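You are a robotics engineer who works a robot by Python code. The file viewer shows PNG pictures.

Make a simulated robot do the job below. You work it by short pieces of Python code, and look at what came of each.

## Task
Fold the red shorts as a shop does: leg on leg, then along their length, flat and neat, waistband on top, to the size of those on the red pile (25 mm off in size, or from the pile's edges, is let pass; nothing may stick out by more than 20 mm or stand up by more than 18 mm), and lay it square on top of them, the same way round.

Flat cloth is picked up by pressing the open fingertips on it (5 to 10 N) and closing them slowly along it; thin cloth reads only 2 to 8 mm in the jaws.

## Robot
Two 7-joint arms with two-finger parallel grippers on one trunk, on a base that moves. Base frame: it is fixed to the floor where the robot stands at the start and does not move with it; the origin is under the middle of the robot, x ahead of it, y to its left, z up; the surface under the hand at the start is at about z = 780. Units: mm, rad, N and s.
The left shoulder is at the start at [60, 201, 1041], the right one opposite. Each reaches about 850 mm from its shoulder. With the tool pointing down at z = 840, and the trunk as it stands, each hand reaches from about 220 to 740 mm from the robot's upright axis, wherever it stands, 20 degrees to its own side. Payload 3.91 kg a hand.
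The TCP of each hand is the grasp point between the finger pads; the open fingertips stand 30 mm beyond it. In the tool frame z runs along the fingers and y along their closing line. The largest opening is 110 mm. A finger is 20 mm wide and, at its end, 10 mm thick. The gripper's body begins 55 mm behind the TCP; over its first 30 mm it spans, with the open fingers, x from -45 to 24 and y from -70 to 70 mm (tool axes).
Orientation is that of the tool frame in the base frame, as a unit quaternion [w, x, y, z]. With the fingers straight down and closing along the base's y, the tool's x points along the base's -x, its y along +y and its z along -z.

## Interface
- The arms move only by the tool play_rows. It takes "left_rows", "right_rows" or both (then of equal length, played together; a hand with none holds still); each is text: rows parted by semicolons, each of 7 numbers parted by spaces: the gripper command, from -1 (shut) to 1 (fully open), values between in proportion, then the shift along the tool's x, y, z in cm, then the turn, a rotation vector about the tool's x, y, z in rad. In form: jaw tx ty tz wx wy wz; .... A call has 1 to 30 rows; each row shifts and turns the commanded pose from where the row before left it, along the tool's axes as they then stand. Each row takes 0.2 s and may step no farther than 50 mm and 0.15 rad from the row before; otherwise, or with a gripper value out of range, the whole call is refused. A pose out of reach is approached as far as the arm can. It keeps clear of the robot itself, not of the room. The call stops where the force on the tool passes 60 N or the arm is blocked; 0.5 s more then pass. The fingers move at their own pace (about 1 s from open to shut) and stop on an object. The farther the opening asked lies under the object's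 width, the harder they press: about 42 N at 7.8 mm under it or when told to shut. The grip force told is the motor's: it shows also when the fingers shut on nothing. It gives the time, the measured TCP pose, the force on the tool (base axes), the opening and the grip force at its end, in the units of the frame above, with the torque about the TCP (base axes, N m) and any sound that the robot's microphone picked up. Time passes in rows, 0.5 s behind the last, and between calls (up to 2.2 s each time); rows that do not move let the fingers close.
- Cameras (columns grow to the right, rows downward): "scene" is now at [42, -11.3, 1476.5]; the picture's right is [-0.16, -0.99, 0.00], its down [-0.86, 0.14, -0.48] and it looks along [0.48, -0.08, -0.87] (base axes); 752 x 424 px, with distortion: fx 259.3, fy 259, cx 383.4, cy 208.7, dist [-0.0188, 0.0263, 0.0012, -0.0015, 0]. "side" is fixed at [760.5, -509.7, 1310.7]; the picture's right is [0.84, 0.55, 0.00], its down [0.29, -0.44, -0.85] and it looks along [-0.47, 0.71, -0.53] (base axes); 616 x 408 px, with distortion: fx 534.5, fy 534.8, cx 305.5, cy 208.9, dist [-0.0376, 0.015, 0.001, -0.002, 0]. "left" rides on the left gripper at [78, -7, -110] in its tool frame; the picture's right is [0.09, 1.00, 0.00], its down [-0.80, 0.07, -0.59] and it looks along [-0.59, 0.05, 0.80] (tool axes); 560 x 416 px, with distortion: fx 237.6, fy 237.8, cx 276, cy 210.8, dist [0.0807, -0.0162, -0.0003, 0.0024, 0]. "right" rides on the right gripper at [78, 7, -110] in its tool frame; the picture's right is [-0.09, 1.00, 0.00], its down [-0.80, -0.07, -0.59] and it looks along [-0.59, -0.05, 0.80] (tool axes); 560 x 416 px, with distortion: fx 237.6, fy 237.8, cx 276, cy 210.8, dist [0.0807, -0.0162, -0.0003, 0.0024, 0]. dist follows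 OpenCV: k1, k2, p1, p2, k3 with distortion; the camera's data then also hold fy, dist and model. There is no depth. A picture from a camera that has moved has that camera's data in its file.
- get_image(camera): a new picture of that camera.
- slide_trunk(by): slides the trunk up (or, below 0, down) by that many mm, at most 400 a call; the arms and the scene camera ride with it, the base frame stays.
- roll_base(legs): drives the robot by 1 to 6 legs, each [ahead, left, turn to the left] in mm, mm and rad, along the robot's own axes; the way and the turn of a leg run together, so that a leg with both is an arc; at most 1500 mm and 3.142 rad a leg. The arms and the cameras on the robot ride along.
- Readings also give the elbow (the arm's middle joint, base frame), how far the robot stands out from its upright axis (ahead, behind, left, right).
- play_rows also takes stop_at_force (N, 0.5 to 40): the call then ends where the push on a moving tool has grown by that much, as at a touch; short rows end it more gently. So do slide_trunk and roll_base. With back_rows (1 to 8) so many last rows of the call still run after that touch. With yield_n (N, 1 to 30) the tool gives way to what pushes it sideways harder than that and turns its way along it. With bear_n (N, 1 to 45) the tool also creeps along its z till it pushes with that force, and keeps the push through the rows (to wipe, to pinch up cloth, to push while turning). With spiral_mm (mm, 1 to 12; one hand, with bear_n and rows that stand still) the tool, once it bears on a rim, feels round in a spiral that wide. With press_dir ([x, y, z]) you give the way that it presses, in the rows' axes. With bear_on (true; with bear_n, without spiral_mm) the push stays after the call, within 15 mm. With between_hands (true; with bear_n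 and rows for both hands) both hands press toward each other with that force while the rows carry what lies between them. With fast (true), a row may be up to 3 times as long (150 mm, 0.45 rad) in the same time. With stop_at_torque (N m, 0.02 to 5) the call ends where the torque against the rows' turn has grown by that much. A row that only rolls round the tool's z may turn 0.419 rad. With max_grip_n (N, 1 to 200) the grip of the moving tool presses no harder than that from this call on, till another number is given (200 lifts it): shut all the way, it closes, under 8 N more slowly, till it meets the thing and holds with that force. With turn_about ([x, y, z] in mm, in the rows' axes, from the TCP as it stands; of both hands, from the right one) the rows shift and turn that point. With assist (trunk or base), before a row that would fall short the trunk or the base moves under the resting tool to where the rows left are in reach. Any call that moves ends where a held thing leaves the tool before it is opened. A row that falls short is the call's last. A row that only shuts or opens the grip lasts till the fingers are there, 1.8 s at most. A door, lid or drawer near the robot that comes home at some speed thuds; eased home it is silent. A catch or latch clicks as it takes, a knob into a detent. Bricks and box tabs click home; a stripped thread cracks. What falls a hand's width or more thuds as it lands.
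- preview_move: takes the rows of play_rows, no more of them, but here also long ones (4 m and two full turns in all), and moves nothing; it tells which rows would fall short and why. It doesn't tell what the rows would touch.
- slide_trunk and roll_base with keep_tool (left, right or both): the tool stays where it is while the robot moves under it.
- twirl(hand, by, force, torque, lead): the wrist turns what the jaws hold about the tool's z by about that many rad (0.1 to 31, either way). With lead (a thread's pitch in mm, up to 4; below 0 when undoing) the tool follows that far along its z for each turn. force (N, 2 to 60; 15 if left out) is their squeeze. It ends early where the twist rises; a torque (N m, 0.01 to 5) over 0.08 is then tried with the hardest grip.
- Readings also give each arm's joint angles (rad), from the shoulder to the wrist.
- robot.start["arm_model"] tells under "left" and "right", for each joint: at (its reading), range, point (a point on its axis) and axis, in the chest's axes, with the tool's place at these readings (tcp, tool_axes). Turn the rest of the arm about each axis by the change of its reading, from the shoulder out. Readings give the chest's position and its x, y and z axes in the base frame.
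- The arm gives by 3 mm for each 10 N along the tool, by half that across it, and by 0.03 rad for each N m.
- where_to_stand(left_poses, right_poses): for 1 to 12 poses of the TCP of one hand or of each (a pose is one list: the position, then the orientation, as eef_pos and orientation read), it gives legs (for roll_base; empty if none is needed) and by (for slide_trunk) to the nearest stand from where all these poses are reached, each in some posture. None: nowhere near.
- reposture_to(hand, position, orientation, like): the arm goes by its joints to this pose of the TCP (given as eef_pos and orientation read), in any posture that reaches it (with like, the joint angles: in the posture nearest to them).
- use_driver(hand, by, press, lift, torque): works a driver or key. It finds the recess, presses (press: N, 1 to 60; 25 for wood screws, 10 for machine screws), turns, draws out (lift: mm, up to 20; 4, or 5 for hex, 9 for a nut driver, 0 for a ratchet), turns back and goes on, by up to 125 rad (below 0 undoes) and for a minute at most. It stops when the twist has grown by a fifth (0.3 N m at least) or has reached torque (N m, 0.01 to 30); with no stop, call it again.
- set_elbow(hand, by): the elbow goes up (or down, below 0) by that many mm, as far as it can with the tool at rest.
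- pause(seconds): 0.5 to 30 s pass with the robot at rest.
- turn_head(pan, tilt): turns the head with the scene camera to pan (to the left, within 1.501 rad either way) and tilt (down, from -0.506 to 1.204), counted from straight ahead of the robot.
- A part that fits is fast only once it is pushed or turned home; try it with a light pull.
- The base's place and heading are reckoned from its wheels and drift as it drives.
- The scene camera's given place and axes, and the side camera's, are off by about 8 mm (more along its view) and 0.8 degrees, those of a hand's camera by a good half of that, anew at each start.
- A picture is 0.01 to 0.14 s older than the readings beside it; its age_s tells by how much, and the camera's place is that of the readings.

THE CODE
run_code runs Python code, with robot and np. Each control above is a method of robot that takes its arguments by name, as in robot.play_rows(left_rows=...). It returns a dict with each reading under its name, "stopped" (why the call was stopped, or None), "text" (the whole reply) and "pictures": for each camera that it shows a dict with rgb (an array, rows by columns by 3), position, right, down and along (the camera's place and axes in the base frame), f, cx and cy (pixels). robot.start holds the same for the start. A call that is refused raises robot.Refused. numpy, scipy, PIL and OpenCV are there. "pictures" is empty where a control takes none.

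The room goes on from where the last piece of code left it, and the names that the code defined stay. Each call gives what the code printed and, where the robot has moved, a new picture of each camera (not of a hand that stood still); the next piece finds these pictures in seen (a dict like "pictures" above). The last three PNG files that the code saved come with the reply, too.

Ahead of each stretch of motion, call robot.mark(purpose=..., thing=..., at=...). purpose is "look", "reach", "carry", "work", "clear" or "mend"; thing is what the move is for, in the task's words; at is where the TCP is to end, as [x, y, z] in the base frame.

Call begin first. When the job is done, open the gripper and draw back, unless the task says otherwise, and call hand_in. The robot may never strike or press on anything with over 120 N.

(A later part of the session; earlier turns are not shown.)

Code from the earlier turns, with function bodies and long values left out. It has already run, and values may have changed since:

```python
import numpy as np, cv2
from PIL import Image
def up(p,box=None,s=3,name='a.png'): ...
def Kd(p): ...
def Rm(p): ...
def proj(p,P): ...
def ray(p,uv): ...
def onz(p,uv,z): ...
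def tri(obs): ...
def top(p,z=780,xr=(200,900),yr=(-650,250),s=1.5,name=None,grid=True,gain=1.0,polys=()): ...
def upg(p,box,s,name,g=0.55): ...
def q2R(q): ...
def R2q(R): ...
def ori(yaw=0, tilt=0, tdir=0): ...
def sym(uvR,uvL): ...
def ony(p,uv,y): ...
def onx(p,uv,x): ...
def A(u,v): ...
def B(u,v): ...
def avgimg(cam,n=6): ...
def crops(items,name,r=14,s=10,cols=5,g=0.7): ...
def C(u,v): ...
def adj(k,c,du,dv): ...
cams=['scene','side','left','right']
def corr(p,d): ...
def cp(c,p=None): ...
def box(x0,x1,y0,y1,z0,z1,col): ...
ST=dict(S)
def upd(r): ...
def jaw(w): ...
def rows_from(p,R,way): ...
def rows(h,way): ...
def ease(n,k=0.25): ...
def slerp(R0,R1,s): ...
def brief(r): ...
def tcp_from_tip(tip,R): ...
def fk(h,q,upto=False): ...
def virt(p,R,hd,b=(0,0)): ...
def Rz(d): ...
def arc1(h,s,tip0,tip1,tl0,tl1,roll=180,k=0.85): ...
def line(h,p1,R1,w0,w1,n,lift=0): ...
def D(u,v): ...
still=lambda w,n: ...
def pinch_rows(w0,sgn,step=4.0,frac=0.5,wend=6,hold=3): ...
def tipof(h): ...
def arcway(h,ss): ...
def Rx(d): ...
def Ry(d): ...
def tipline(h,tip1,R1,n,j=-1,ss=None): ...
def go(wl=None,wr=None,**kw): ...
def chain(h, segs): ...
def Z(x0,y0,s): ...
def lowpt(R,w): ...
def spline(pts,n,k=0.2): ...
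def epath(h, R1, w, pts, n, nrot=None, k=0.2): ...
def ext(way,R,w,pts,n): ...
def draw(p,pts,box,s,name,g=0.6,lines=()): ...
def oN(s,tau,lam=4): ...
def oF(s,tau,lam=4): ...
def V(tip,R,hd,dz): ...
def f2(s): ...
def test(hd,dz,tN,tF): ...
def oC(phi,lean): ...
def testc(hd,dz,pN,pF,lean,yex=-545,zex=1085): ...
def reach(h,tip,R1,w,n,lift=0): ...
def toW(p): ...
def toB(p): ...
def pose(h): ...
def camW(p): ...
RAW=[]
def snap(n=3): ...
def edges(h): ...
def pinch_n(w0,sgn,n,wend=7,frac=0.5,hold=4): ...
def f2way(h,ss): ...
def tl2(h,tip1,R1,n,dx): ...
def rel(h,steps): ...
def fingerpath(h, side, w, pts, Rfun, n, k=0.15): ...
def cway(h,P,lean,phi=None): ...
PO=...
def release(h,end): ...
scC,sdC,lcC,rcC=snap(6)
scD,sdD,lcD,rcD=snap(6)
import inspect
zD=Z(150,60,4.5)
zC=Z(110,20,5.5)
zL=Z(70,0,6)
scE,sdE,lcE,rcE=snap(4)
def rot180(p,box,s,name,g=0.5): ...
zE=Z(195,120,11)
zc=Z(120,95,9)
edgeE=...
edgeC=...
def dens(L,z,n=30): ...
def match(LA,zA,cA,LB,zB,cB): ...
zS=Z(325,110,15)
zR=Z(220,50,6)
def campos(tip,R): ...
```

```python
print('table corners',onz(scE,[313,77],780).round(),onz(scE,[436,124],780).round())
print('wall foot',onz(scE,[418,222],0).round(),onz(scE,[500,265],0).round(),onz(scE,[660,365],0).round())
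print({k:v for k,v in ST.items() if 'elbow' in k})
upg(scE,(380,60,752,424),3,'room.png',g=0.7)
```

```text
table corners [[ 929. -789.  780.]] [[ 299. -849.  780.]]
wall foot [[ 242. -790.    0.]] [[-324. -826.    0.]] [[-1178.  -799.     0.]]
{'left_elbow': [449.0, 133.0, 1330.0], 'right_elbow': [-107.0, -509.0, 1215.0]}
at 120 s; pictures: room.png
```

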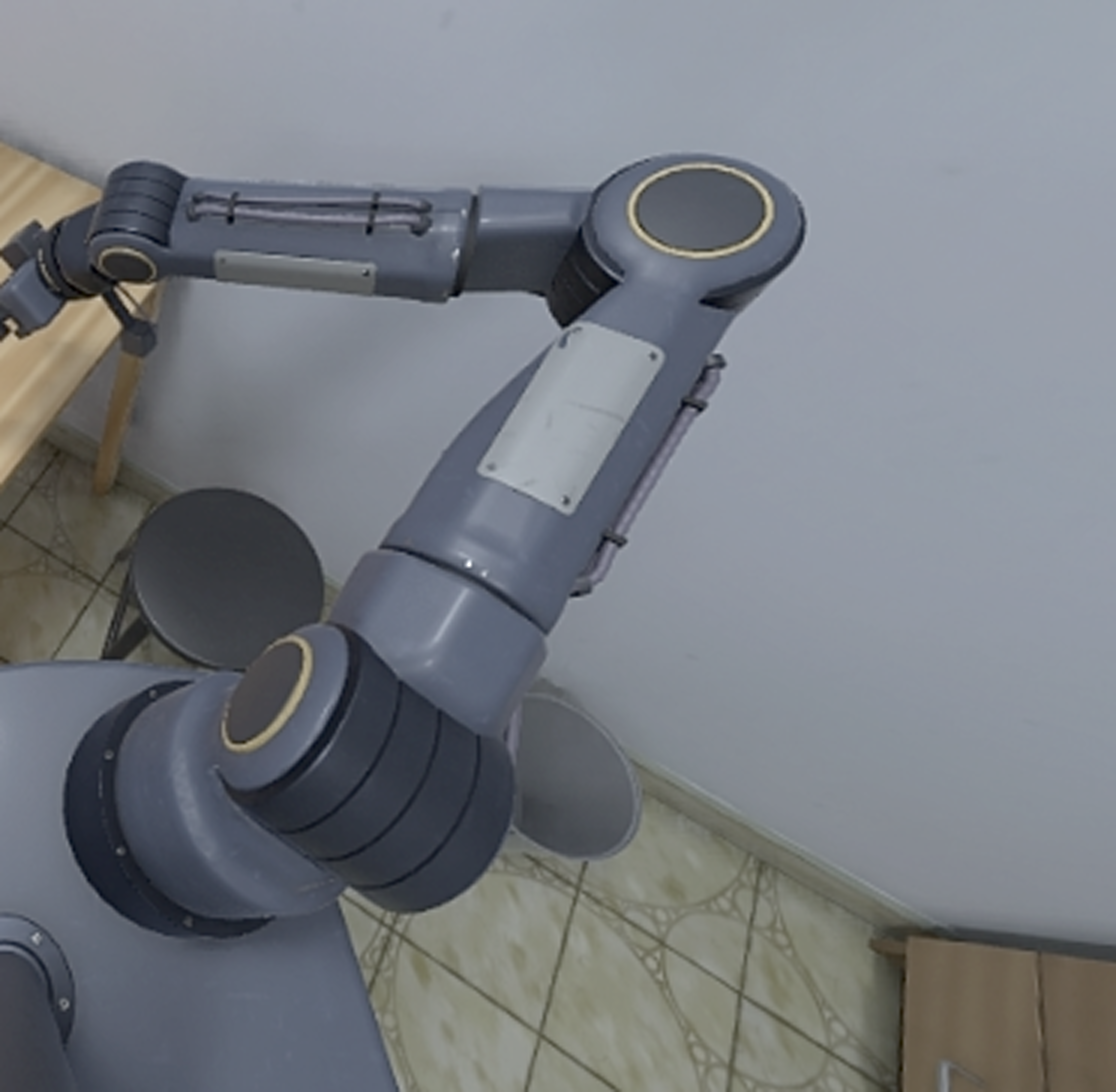

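```python
R=ori(70,45,20);tip=np.array([497,-560,870.])
robot.mark(purpose="reach",thing="waistband corner of the red shorts",at=[float(a) for a in toB(tcp_from_tip(tip,R))])
r=go(None,reach('right',tip,R,14,11,lift=8))
scF,sdF,lcF,rcF=snap(4)
print(rcF['position'], proj(rcF,np.array([[497,-546,835],[674,-549,828],[486,-546,781]])).round())
upg(rcF,(0,0,560,300),2.4,'f_r.png',g=0.5)
```

```text
t 123.1 stopped None
left [634.2, -157.7, 945.9] [0.103, -0.046, 0.947, -0.3] F [0.3, -0.2, -0.5] w 29.7 g 0.1 q [0.663, 0.654, 0.316, 1.719, 0.056, 0.232, 0.264]
right [496.6, -552.7, 890.9] [0.372, -0.541, 0.748, -0.093] F [0.2, 0.2, -0.4] w 13.8 g 0.1 q [0.248, 1.677, 1.412, 0.511, -1.147, 1.033, -1.948]
  | right joints allow a turn about the tool's z of: [5.061, -1.047]
  | robot x, y, heading: [-1.5, 0.5, -0.784]
tips [ 632.6 -192.8  921.9] [ 497.4 -559.3  869.7]
[ 386.70460192 -656.6044554   930.22698492] [[309. 150.]
 [194. 137.]
 [355.  95.]]
at 123 s; pictures: scene, right, side, f_r.png
```

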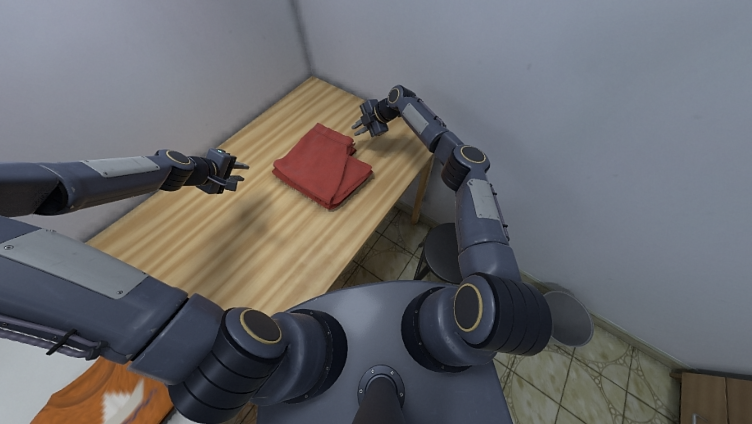

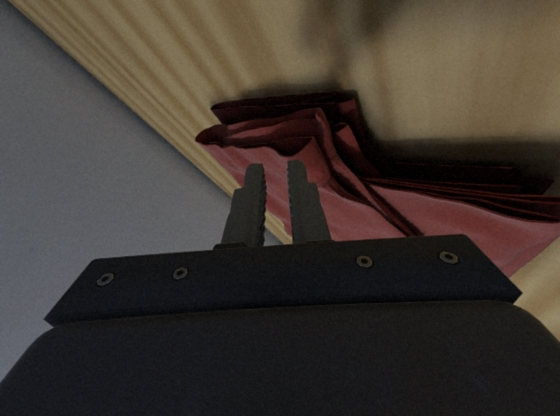

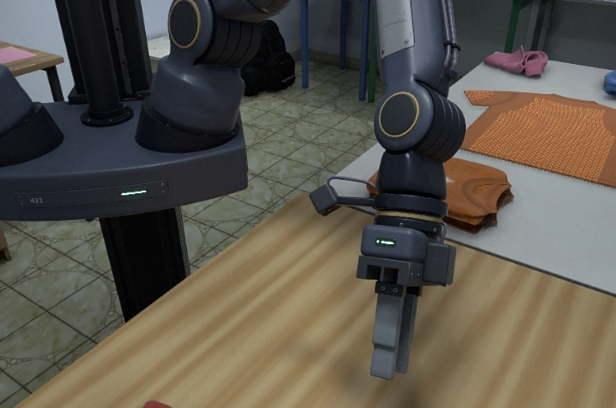

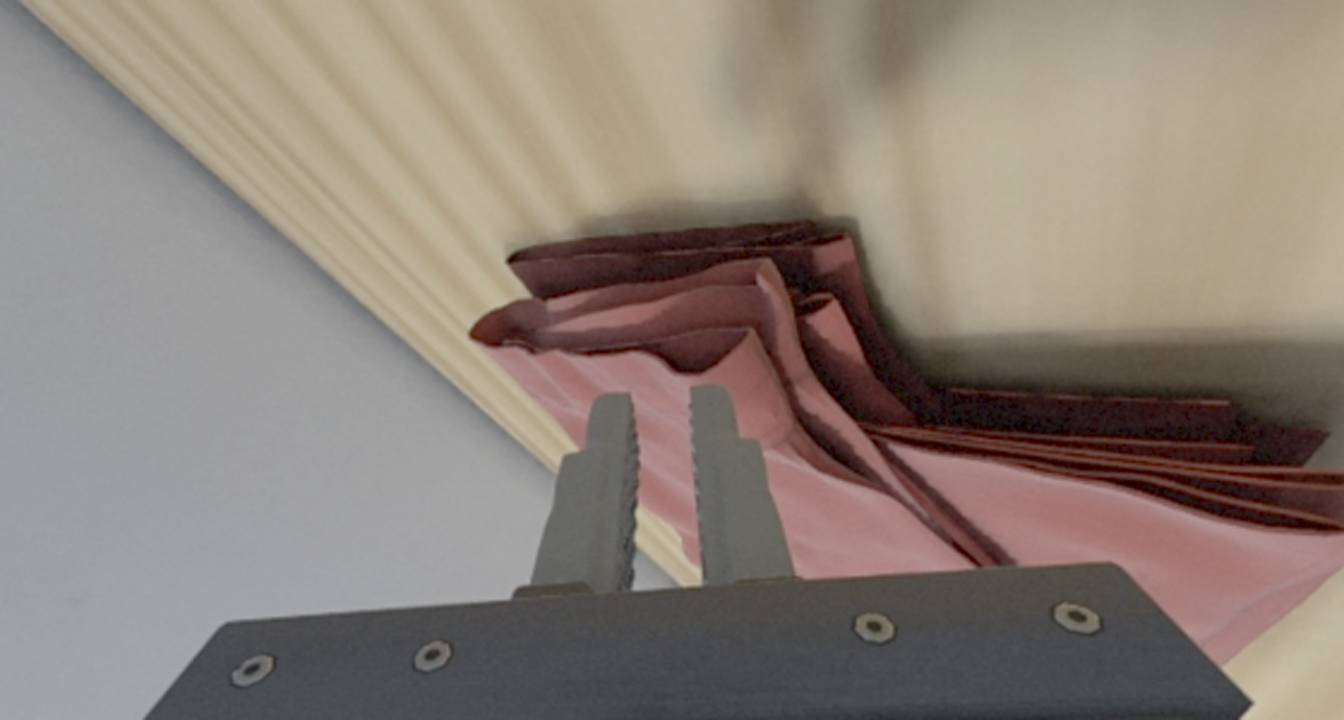

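```python
def front(p,y=-546,xr=(460,700),zr=(770,870),s=5.5,name=None,g=0.45):
    xs=np.arange(xr[1],xr[0],-1/s);zs=np.arange(zr[1],zr[0],-1/s)
    Zz,X=np.meshgrid(zs,xs,indexing='ij')
    uv=proj(p,np.stack([X.ravel(),np.full(X.size,y),Zz.ravel()],1)).astype(np.float32)
    im=cv2.remap(np.ascontiguousarray(p['rgb']),uv[:,0].reshape(X.shape),uv[:,1].reshape(X.shape),cv2.INTER_CUBIC)
    im=(255*(im/255.)**g).astype(np.uint8)[:,::-1].copy();ov=im.copy()
    for x in range(int(np.ceil(xr[0]/20)*20),xr[1],20):
        c=int(round((x-xr[0])*s));cv2.line(ov,(c,0),(c,im.shape[0]),(255,255,255),1);cv2.putText(im,str(x),(c+2,12),0,0.45,(0,255,255),1)
    for z in range(int(np.ceil(zr[0]/10)*10),zr[1],10):
        r=int(round((zr[1]-z)*s));cv2.line(ov,(0,r),(im.shape[1],r),(255,255,255),1);cv2.putText(im,str(z),(2,r-2),0,0.45,(0,255,255),1)
    im=cv2.addWeighted(im,0.8,ov,0.2,0)
    if name: Image.fromarray(im).save(name)
    return im
front(rcF,name='f_front.png')
im=rcF['rgb'][80:215,185:385][::-1,::-1];im=(255*(im/255.)**0.45).astype(np.uint8)
Image.fromarray(cv2.resize(im,None,fx=6.5,fy=6.5,interpolation=cv2.INTER_CUBIC)).save('f_zoom.png')
top(scF,z=825,xr=(320,720),yr=(-600,-230),s=2.6,name='f_top.png',gain=1.5,polys=[PO])
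```

```text
at 123 s; pictures: f_front.png, f_zoom.png, f_top.png
```

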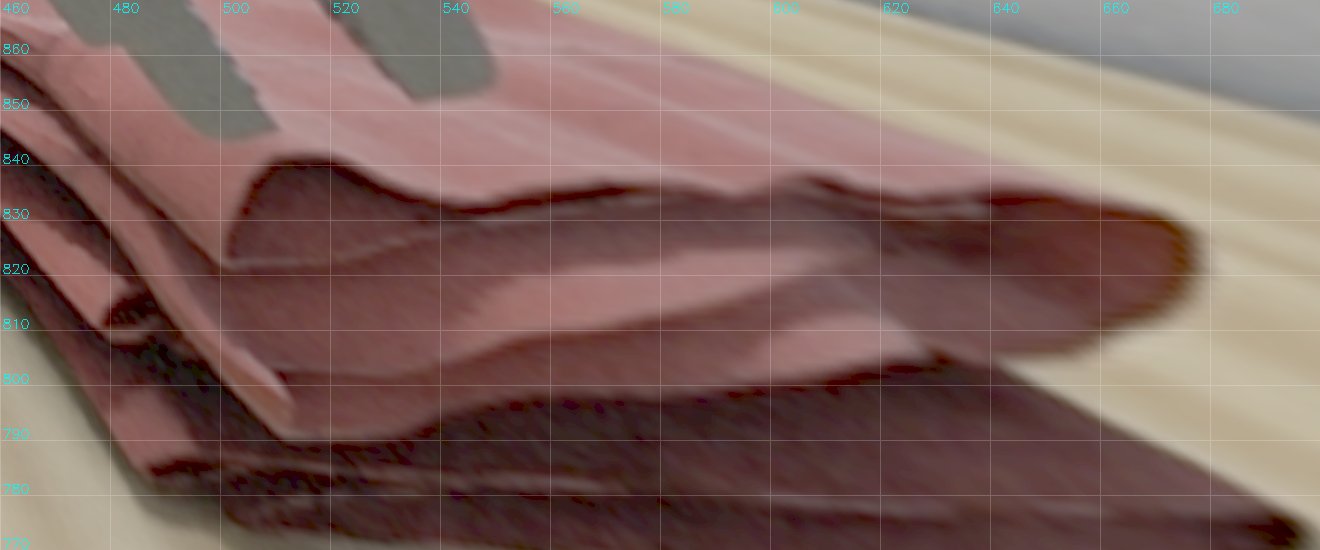

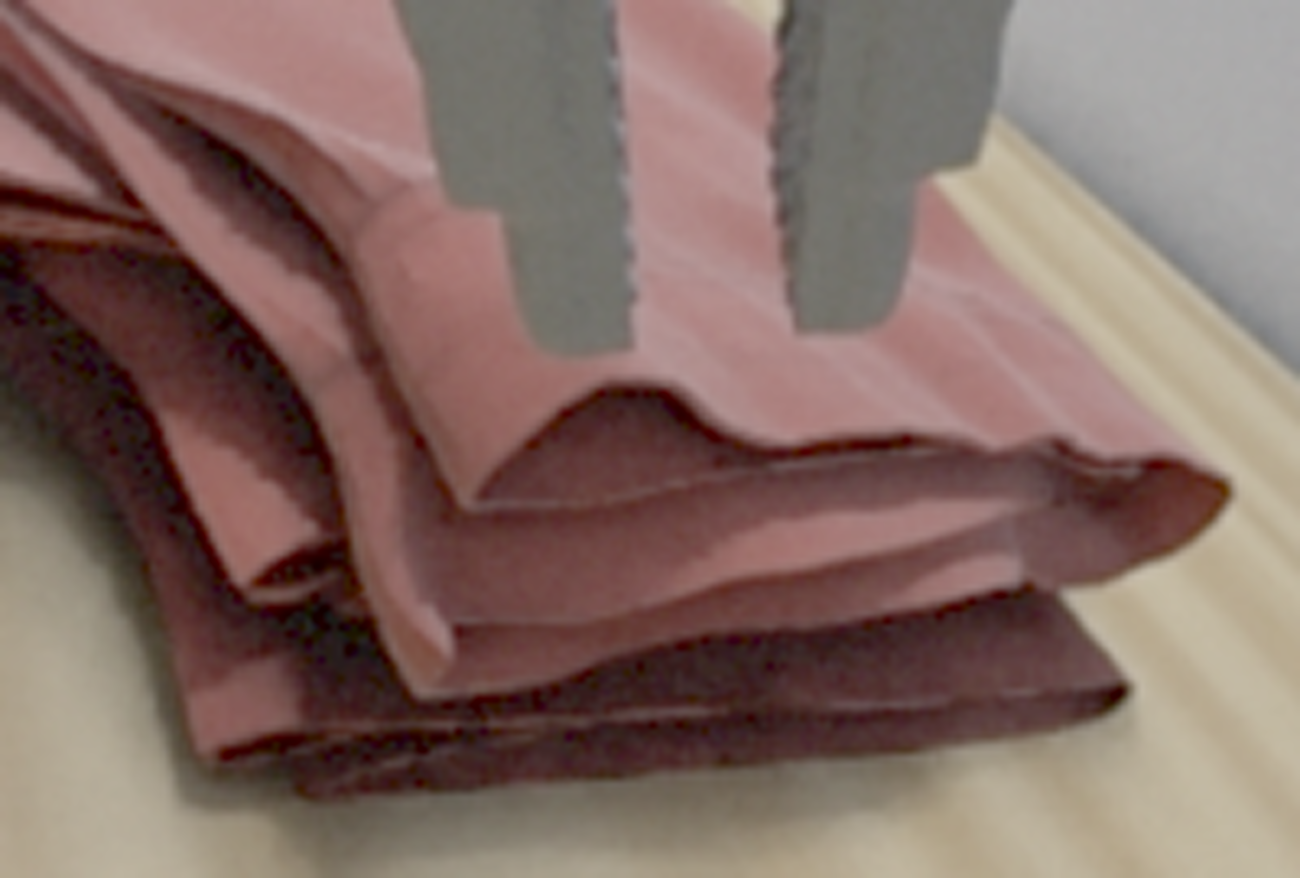

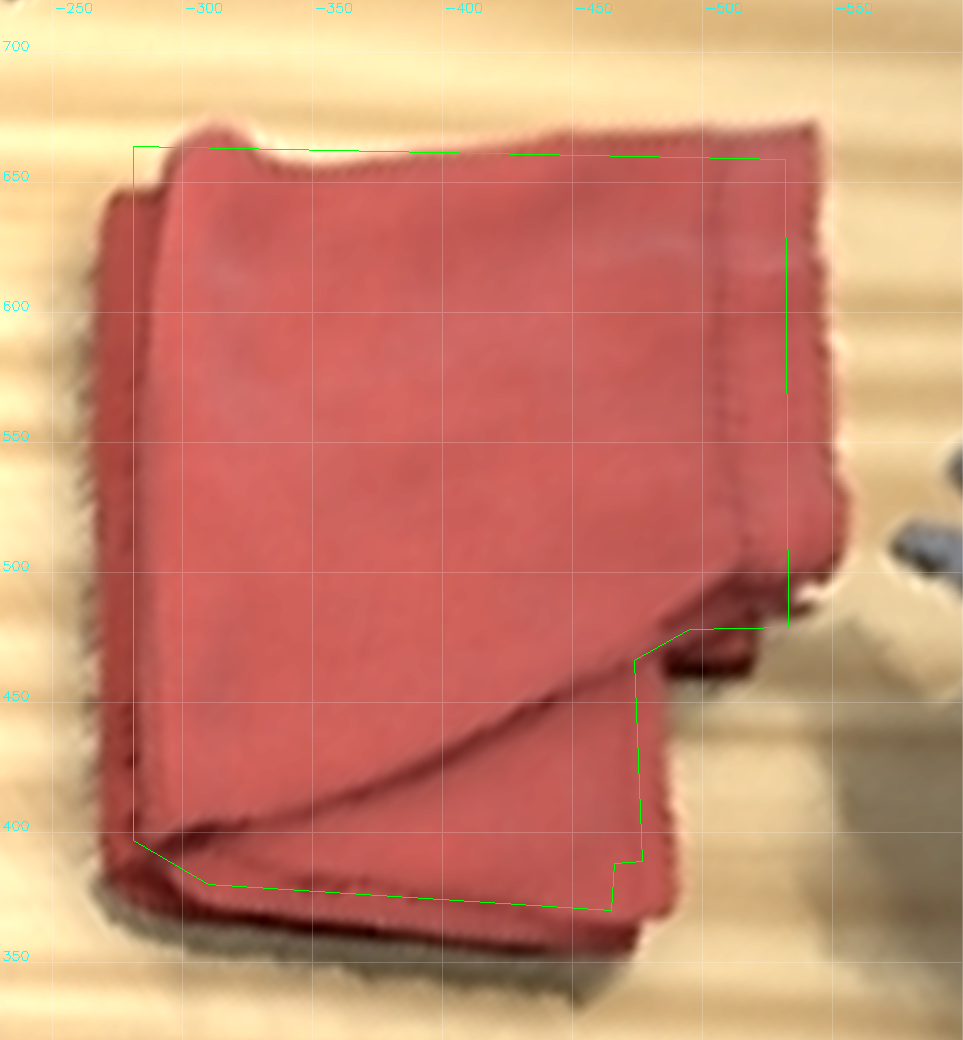

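```python
zF=lambda u,v:[384-((u+.5)/6.5-.5),214-((v+.5)/6.5-.5)]
print('spike',tri([(rcE,zE(145,412)),(scE,zS(457,485)),(rcC,zc(247,337)),(rcF,zF(452,640))]))
print('spike b',tri([(rcE,zE(145,412)),(scE,zS(457,485)),(rcC,zc(247,337)),(rcF,zF(452,665))]))
print('seam corner',tri([(rcE,zE(230,488)),(rcF,zF(475,505))]))
print('pile low corner',tri([(rcE,zE(205,180)),(scE,zS(472,603)),(rcF,zF(212,760))]))
print('pile up corner',tri([(rcE,zE(262,290)),(scE,zS(420,570)),(rcF,zF(250,597))]))
print('waist far',tri([(rcD,zD(403,641)),(rcC,zC(372,1070)),(lcC,zL(300,390)),(rcF,zF(1230,488))]))
edgeF=[(478,497),(510,455),(555,412),(600,388),(650,384),(690,400),(730,435),(780,448),(850,438),(920,435),(1000,447),(1055,437),(1110,460),(1170,460),(1225,482)]
print('F vs C');match(edgeF,zF,rcF,edgeC,zc,rcC)
print('F vs E');match(edgeF,zF,rcF,edgeE,zE,rcE)
for z in (785,790,795):print(onz(rcF,zF(1130,690),z).round())
```

```text
spike (array([ 495.83997717, -557.33311245,  813.52038537]), [array([0.1, 0.7]), array([ 0.1, -0.7]), array([1.2, 0.1]), array([ 3. , -0.2])])
spike b (array([ 496.51539158, -558.41576362,  812.3903349 ]), [array([-0.3,  0.3]), array([ 0.2, -0.7]), array([1.6, 0.2]), array([2.4, 1.3])])
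seam corner (array([ 501.23395927, -546.65017653,  822.65092503]), [array([0. , 0.1]), array([ 0.2, -0.2])])
pile low corner (array([ 486.65179014, -545.90067048,  782.20748552]), [array([0.3, 0.6]), array([-0., -0.]), array([ 1.4, -1.3])])
pile up corner (array([ 490.20473781, -536.67364161,  798.56876519]), [array([1.4, 0.5]), array([0.8, 0.4]), array([-3.2, -0.1])])
waist far (array([ 673.01647833, -547.48444619,  828.9217341 ]), [array([0.2, 0.8]), array([1.2, 0.3]), array([-1.4, -1.7]), array([-0. , -1.2])])
F vs C
(478, 497) [ 496.3 -551.2  828.4] 0.03
(510, 455) [ 497.  -551.2  834.6] 0.04
(555, 412) [ 500.6 -550.2  840.1] 0.05
(600, 388) [ 505.8 -549.3  843.1] 0.06
(650, 384) [ 512.2 -549.9  844.7] 0.04
(690, 400) [ 520.6 -549.4  842.4] 0.04
(730, 435) [ 528.3 -551.5  839.3] 0.02
(780, 448) [ 540.4 -550.2  836.5] 0.05
(850, 438) [ 554.  -549.3  838.1] 0.07
(920, 435) [ 569.7 -548.5  838.7] 0.08
(1000, 447) [ 594.7 -546.1  835.4] 0.06
(1055, 437) [ 607.3 -546.   838.1] 0.07
(1110, 460) [ 625.8 -546.9  834.9] 0.05
(1170, 460) [ 644.6 -546.7  835.7] 0.06
(1225, 482) [ 662.8 -549.2  833.7] 0.03
F vs E
(478, 497) [ 499.9 -547.7  825.1] 0.03
(510, 455) [ 499.9 -548.6  832.2] 0.04
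(555, 412) [ 503.2 -547.8  838. ] 0.04
(600, 388) [ 508.4 -547.1  841.3] 0.07
(650, 384) [ 516.1 -546.6  842.1] 0.07
(690, 400) [ 523.7 -546.9  840.4] 0.04
(730, 435) [ 532.7 -548.2  836.5] 0.05
(780, 448) [ 544.9 -547.2  833.8] 0.05
(850, 438) [ 559.2 -546.   835.2] 0.06
(920, 435) [ 575.4 -545.1  835.8] 0.08
(1000, 447) [ 599.1 -543.8  833.4] 0.07
(1055, 437) [ 612.  -543.6  836.1] 0.09
(1110, 460) [ 633.9 -543.1  831.6] 0.12
(1170, 460) [ 652.7 -543.3  832.7] 0.03
(1225, 482) [ 670.  -546.2  829.7] 1.72
[[ 677. -553.  785.]]
[[ 667. -557.  790.]]
[[ 657. -561.  795.]]
at 123 s; pictures: none, as the robot has not moved
```

```python
print('seam at stitch',tri([(rcE,zE(465,497)),(rcF,zF(350,250))]))
print('arch at stitch',tri([(rcE,zE(495,580)),(rcF,zF(400,190))]))
print('lower leg at stitch',tri([(rcE,zE(372,420)),(rcF,zF(310,385))]))
Rt=ori(100,34,10)
print(Rt.apply([0,1,0]).round(2),Rt.apply([1,0,0]).round(2),lowpt(Rt,0),Rt.apply(lowpt(Rt,0)).round(1))
way=epath('right',Rt,0,[(484,-540,852),(490,-531,835)],7,nrot=6)
way=ext(way,Rt,0,[(499,-529,828),(506,-528,822)],3)
for p,R_,j in way: print((p+R_.apply(lowpt(Rt,0))).round(1), min((p+R_.apply([x,y,30]))[2] for x in(-10,10) for y in(-17,17)).round(1),j)
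print(robot.preview_move(right_rows=rows('right',way))['text'][:400])
c=way[-1][0]+Rt.apply([78,7,-110]);print(c)
```

```text
seam at stitch (array([ 494.37989475, -510.46054887,  830.65924169]), [array([-0.,  0.]), array([0., 0.])])
arch at stitch (array([ 499.12866297, -507.64266915,  840.13440941]), [array([-0.2, -0.8]), array([-1.,  1.])])
lower leg at stitch (array([ 490.17012812, -522.89076315,  819.33976039]), [array([-0.1, -0.2]), array([-0.4,  0.4])])
[-0.82 -0.14 -0.56] [ 0.17 -0.98 -0.  ] [ 0. 10. 30.] [  8.4   1.5 -30.5]
[ 488.3 -552.2  862.6] 854.8 -1.0
[ 485.5 -546.8  858.8] 851.6 -1.0
[ 484.2 -542.1  854.4] 848.0 -1.0
[ 484.2 -538.3  849.7] 844.0 -1.0
[ 485.5 -534.9  844.2] 839.5 -1.0
[ 488.1 -532.1  838.2] 834.3 -1.0
[ 490. -531.  835.] 831.1 -1.0
[ 495.4 -529.7  830.9] 826.9 -1.0
[ 500.8 -528.7  826.5] 822.6 -1.0
[ 506. -528.  822.] 818.1 -1.0
every row is in reach
[ 444.8962348  -617.97751816  939.74283887]
at 123 s; pictures: scene, side
```

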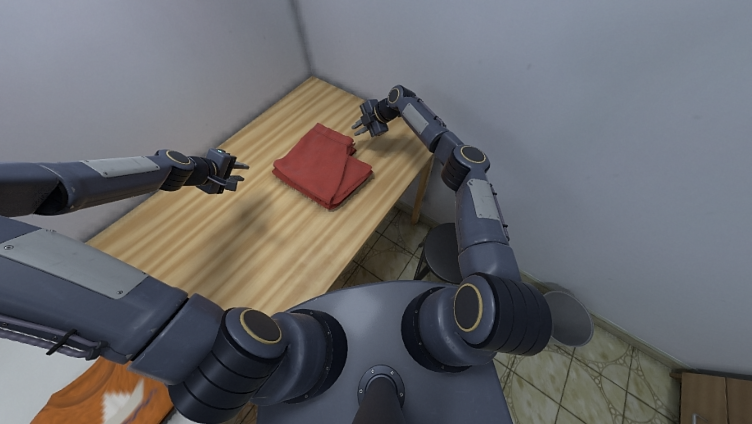

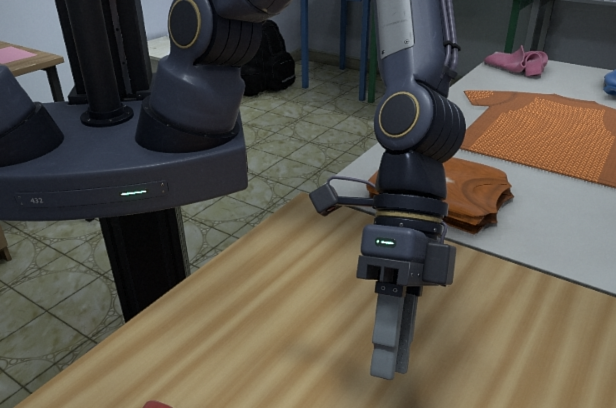

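```python
way=epath('right',Rt,0,[(484,-541,854),(490,-532,838)],7,nrot=6)
way=ext(way,Rt,0,[(499,-530,832),(506,-529,826),(509,-528,821)],4)
robot.mark(purpose="work",thing="waistband corner of the red shorts (press flat)",at=[float(a) for a in toB(way[-1][0])])
r=go(None,way)
print(edges('right'))
scG,sdG,lcG,rcG=snap(3)
im=rcG['rgb'][20:260,130:450][::-1,::-1];im=(255*(im/255.)**0.45).astype(np.uint8)
Image.fromarray(cv2.resize(im,None,fx=4,fy=4,interpolation=cv2.INTER_CUBIC)).save('g_zoom.png')
front(rcG,xr=(450,690),name='g_front.png')
```

```text
t 125.7 stopped None
left [634.3, -157.6, 945.8] [0.103, -0.046, 0.947, -0.3] F [0.3, 0.0, -0.5] w 29.7 g 0.0 q [0.661, 0.654, 0.316, 1.719, 0.056, 0.232, 0.264]
right [518.8, -514.9, 852.5] [-0.226, 0.742, -0.604, 0.183] F [-0.2, -0.1, 0.2] w 0.0 g 32.2 q [0.154, 1.698, 1.255, 0.574, -1.351, 0.944, -2.215]
  | right joints allow a turn about the tool's z of: [5.236, -0.698]
  | robot x, y, heading: [-1.5, 0.4, -0.784]
tips [ 632.7 -192.7  921.8] [ 517.2 -526.6  827.6]
[[512.4, -537.6, 823.1], [518.9, -536.4, 827.6]]
at 126 s; pictures: scene, right, side, g_zoom.png, g_front.png
```

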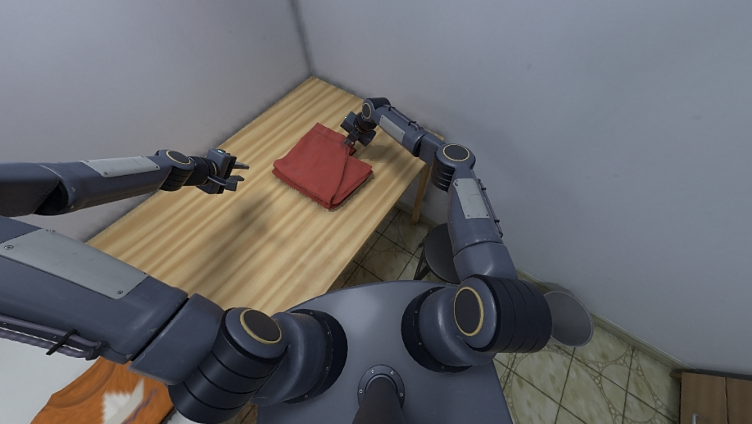

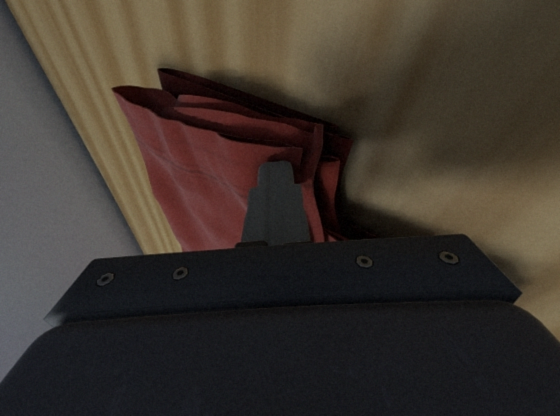

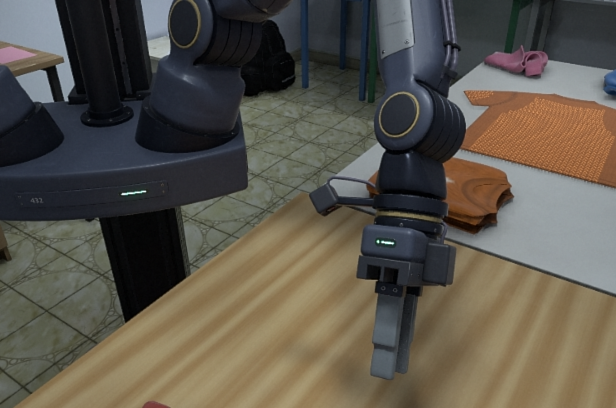

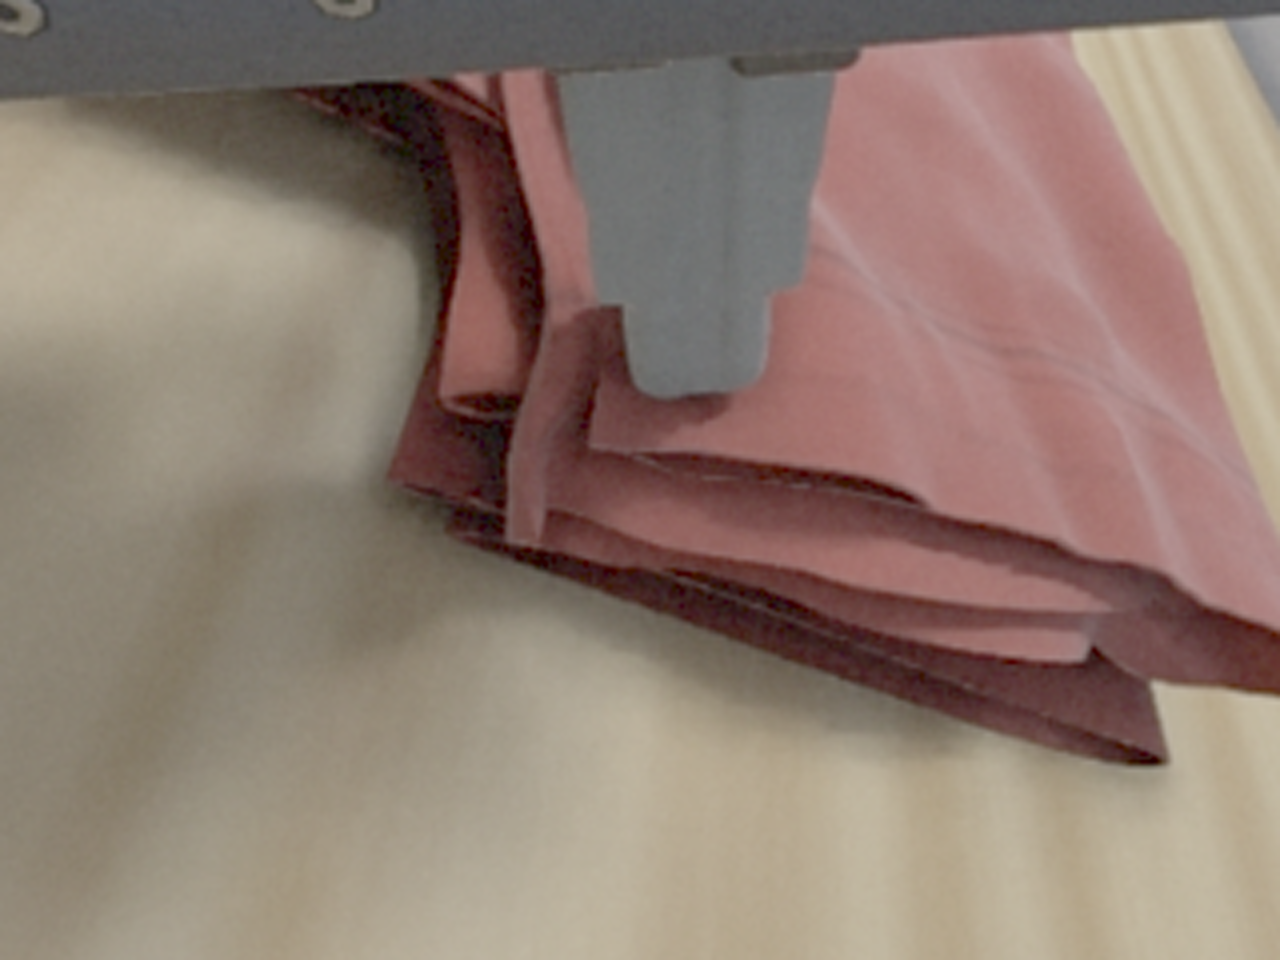

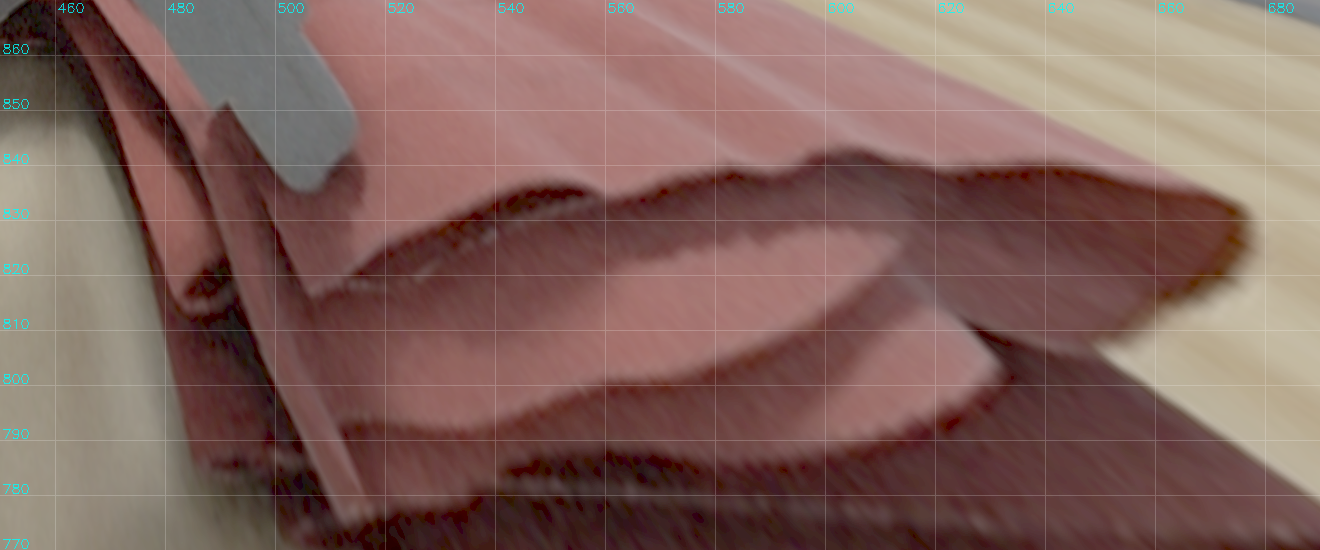

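```python
way=epath('right',Rt,0,[(506,-528,819.5),(500,-528.5,818.8),(495,-529,818.8)],5)
way=ext(way,Rt,0,[(492.5,-530,825),(490,-534,842)],3)
robot.mark(purpose="work",thing="waistband corner of the red shorts (smooth outward)",at=[float(a) for a in toB(way[-1][0])])
r=go(None,way)
scH,sdH,lcH,rcH=snap(3)
im=rcH['rgb'][20:260,130:450][::-1,::-1];im=(255*(im/255.)**0.45).astype(np.uint8)
Image.fromarray(cv2.resize(im,None,fx=4,fy=4,interpolation=cv2.INTER_CUBIC)).save('h_zoom.png')
front(rcH,xr=(450,690),name='h_front.png')
```

```text
t 127.7 stopped None
left [634.2, -157.6, 945.8] [0.103, -0.046, 0.947, -0.3] F [0.3, 0.1, -0.8] w 29.7 g 0.1 q [0.661, 0.654, 0.316, 1.719, 0.056, 0.232, 0.264]
right [498.8, -521.4, 872.0] [-0.225, 0.742, -0.604, 0.182] F [0.1, 0.0, -0.3] w 0.0 g 33.0 q [0.23, 1.632, 1.229, 0.719, -1.351, 0.953, -2.149]
  | right joints allow a turn about the tool's z of: [5.236, -0.873]
  | robot x, y, heading: [-1.5, 0.4, -0.784]
tips [ 632.6 -192.7  921.8] [ 496.9 -532.5  847. ]
at 128 s; pictures: scene, right, side, h_zoom.png, h_front.png
```

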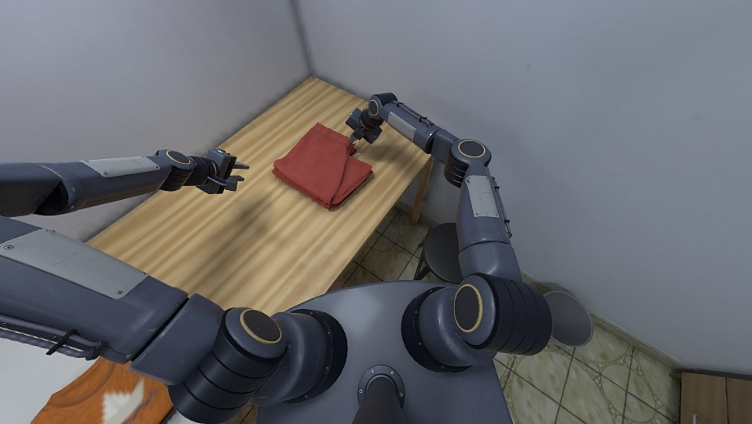

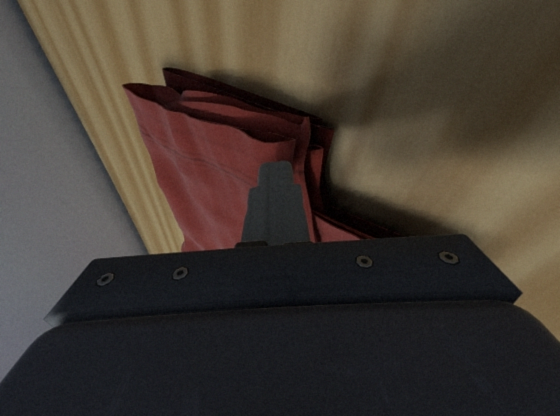

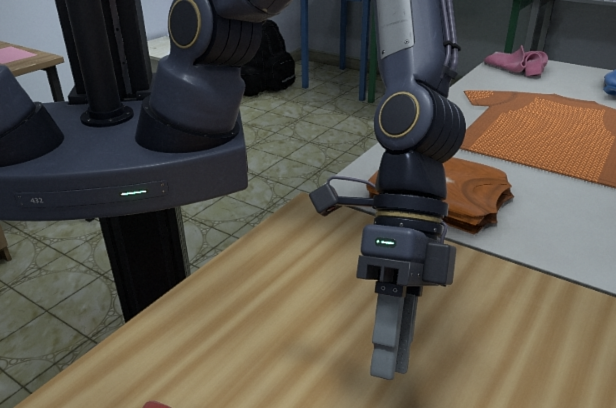

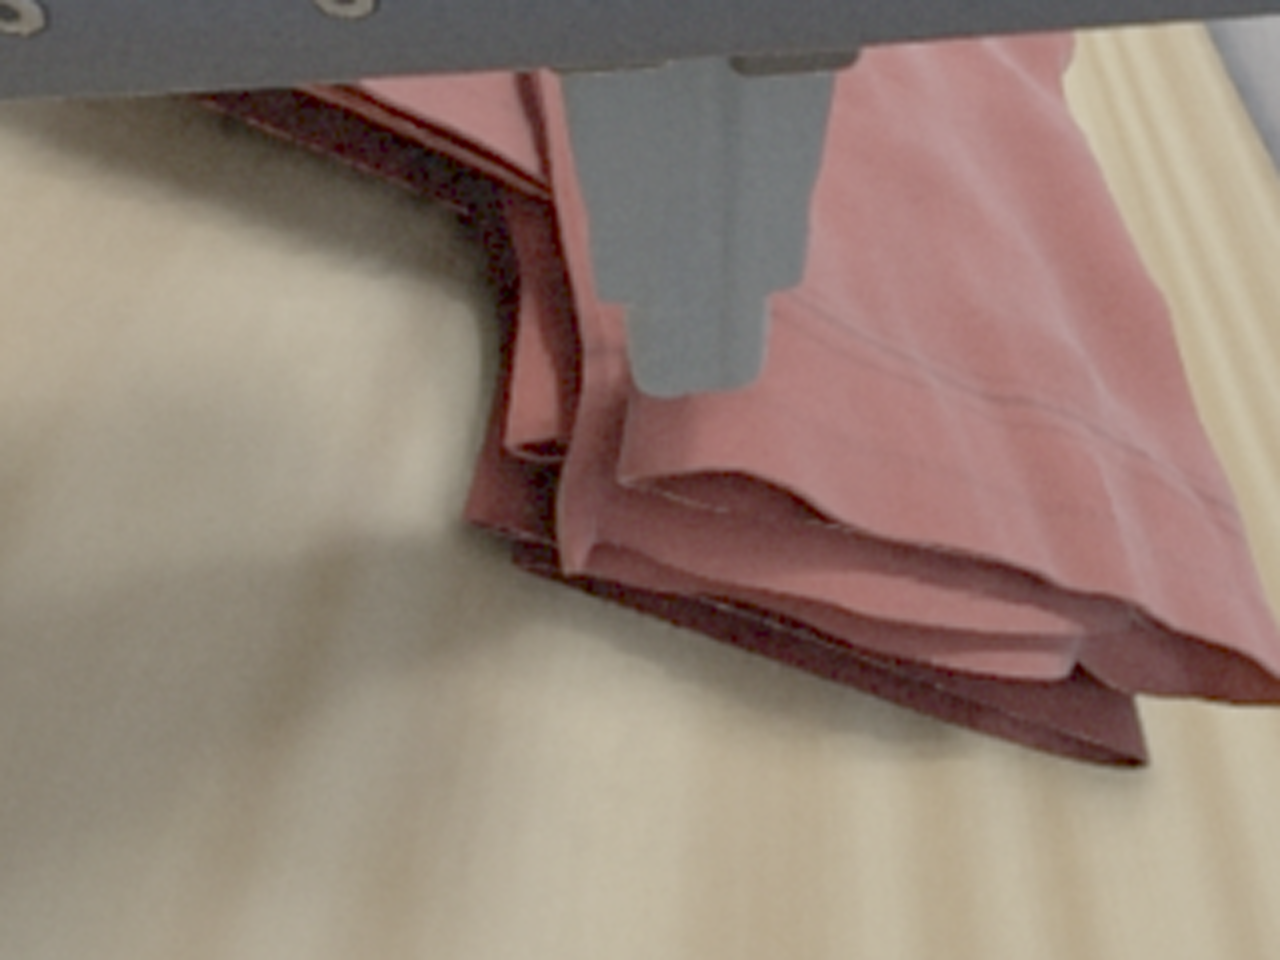

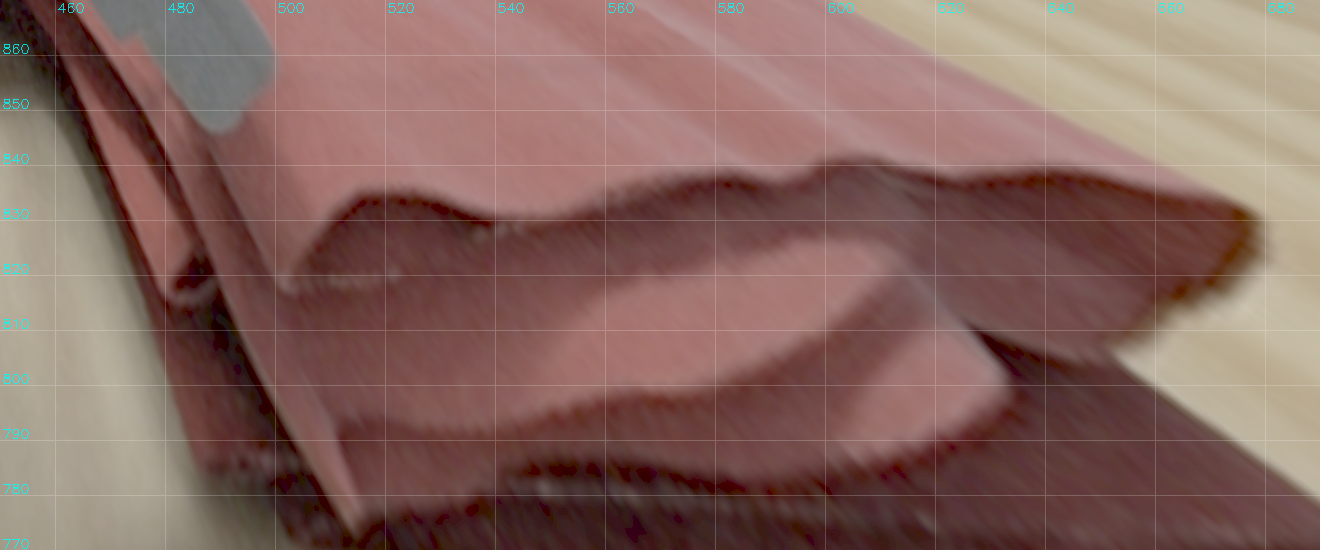

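```python
R=ori(25,42,10);tip=np.array([335,-500,925.])
robot.mark(purpose="clear",thing="red shorts",at=[float(a) for a in toB(tcp_from_tip(tip,R))])
way=reach('right',tip,R,110,12,lift=25)
r=go(None,way)
scI,sdI,lcI,rcI=snap(4)
print(rcI['position'])
im=rcI['rgb'][40:240,150:500][::-1,::-1];im=(255*(im/255.)**0.45).astype(np.uint8)
Image.fromarray(cv2.resize(im,None,fx=4,fy=4,interpolation=cv2.INTER_CUBIC)).save('i_zoom.png')
top(scI,z=825,xr=(320,720),yr=(-600,-230),s=2.6,name='i_top.png',gain=1.5,polys=[PO])
```

```text
t 130.6 stopped None
left [633.9, -158.1, 946.0] [0.104, -0.046, 0.947, -0.3] F [0.5, -0.4, -0.7] w 29.7 g 0.1 q [0.661, 0.656, 0.314, 1.717, 0.056, 0.232, 0.264]
right [331.8, -493.5, 946.6] [0.362, -0.214, 0.907, -0.011] F [0.4, -0.1, -0.4] w 109.9 g 0.1 q [0.789, 1.281, 1.216, 1.627, -1.349, 0.737, -0.552]
  | right joints allow a turn about the tool's z of: [5.236, -2.443]
  | robot x, y, heading: [-1.5, 0.4, -0.784]
tips [ 632.3 -193.2  922.1] [ 334.4 -499.3  924.5]
[ 189.2108723  -537.4289054   977.43392257]
at 131 s; pictures: scene, right, side, i_zoom.png, i_top.png
```

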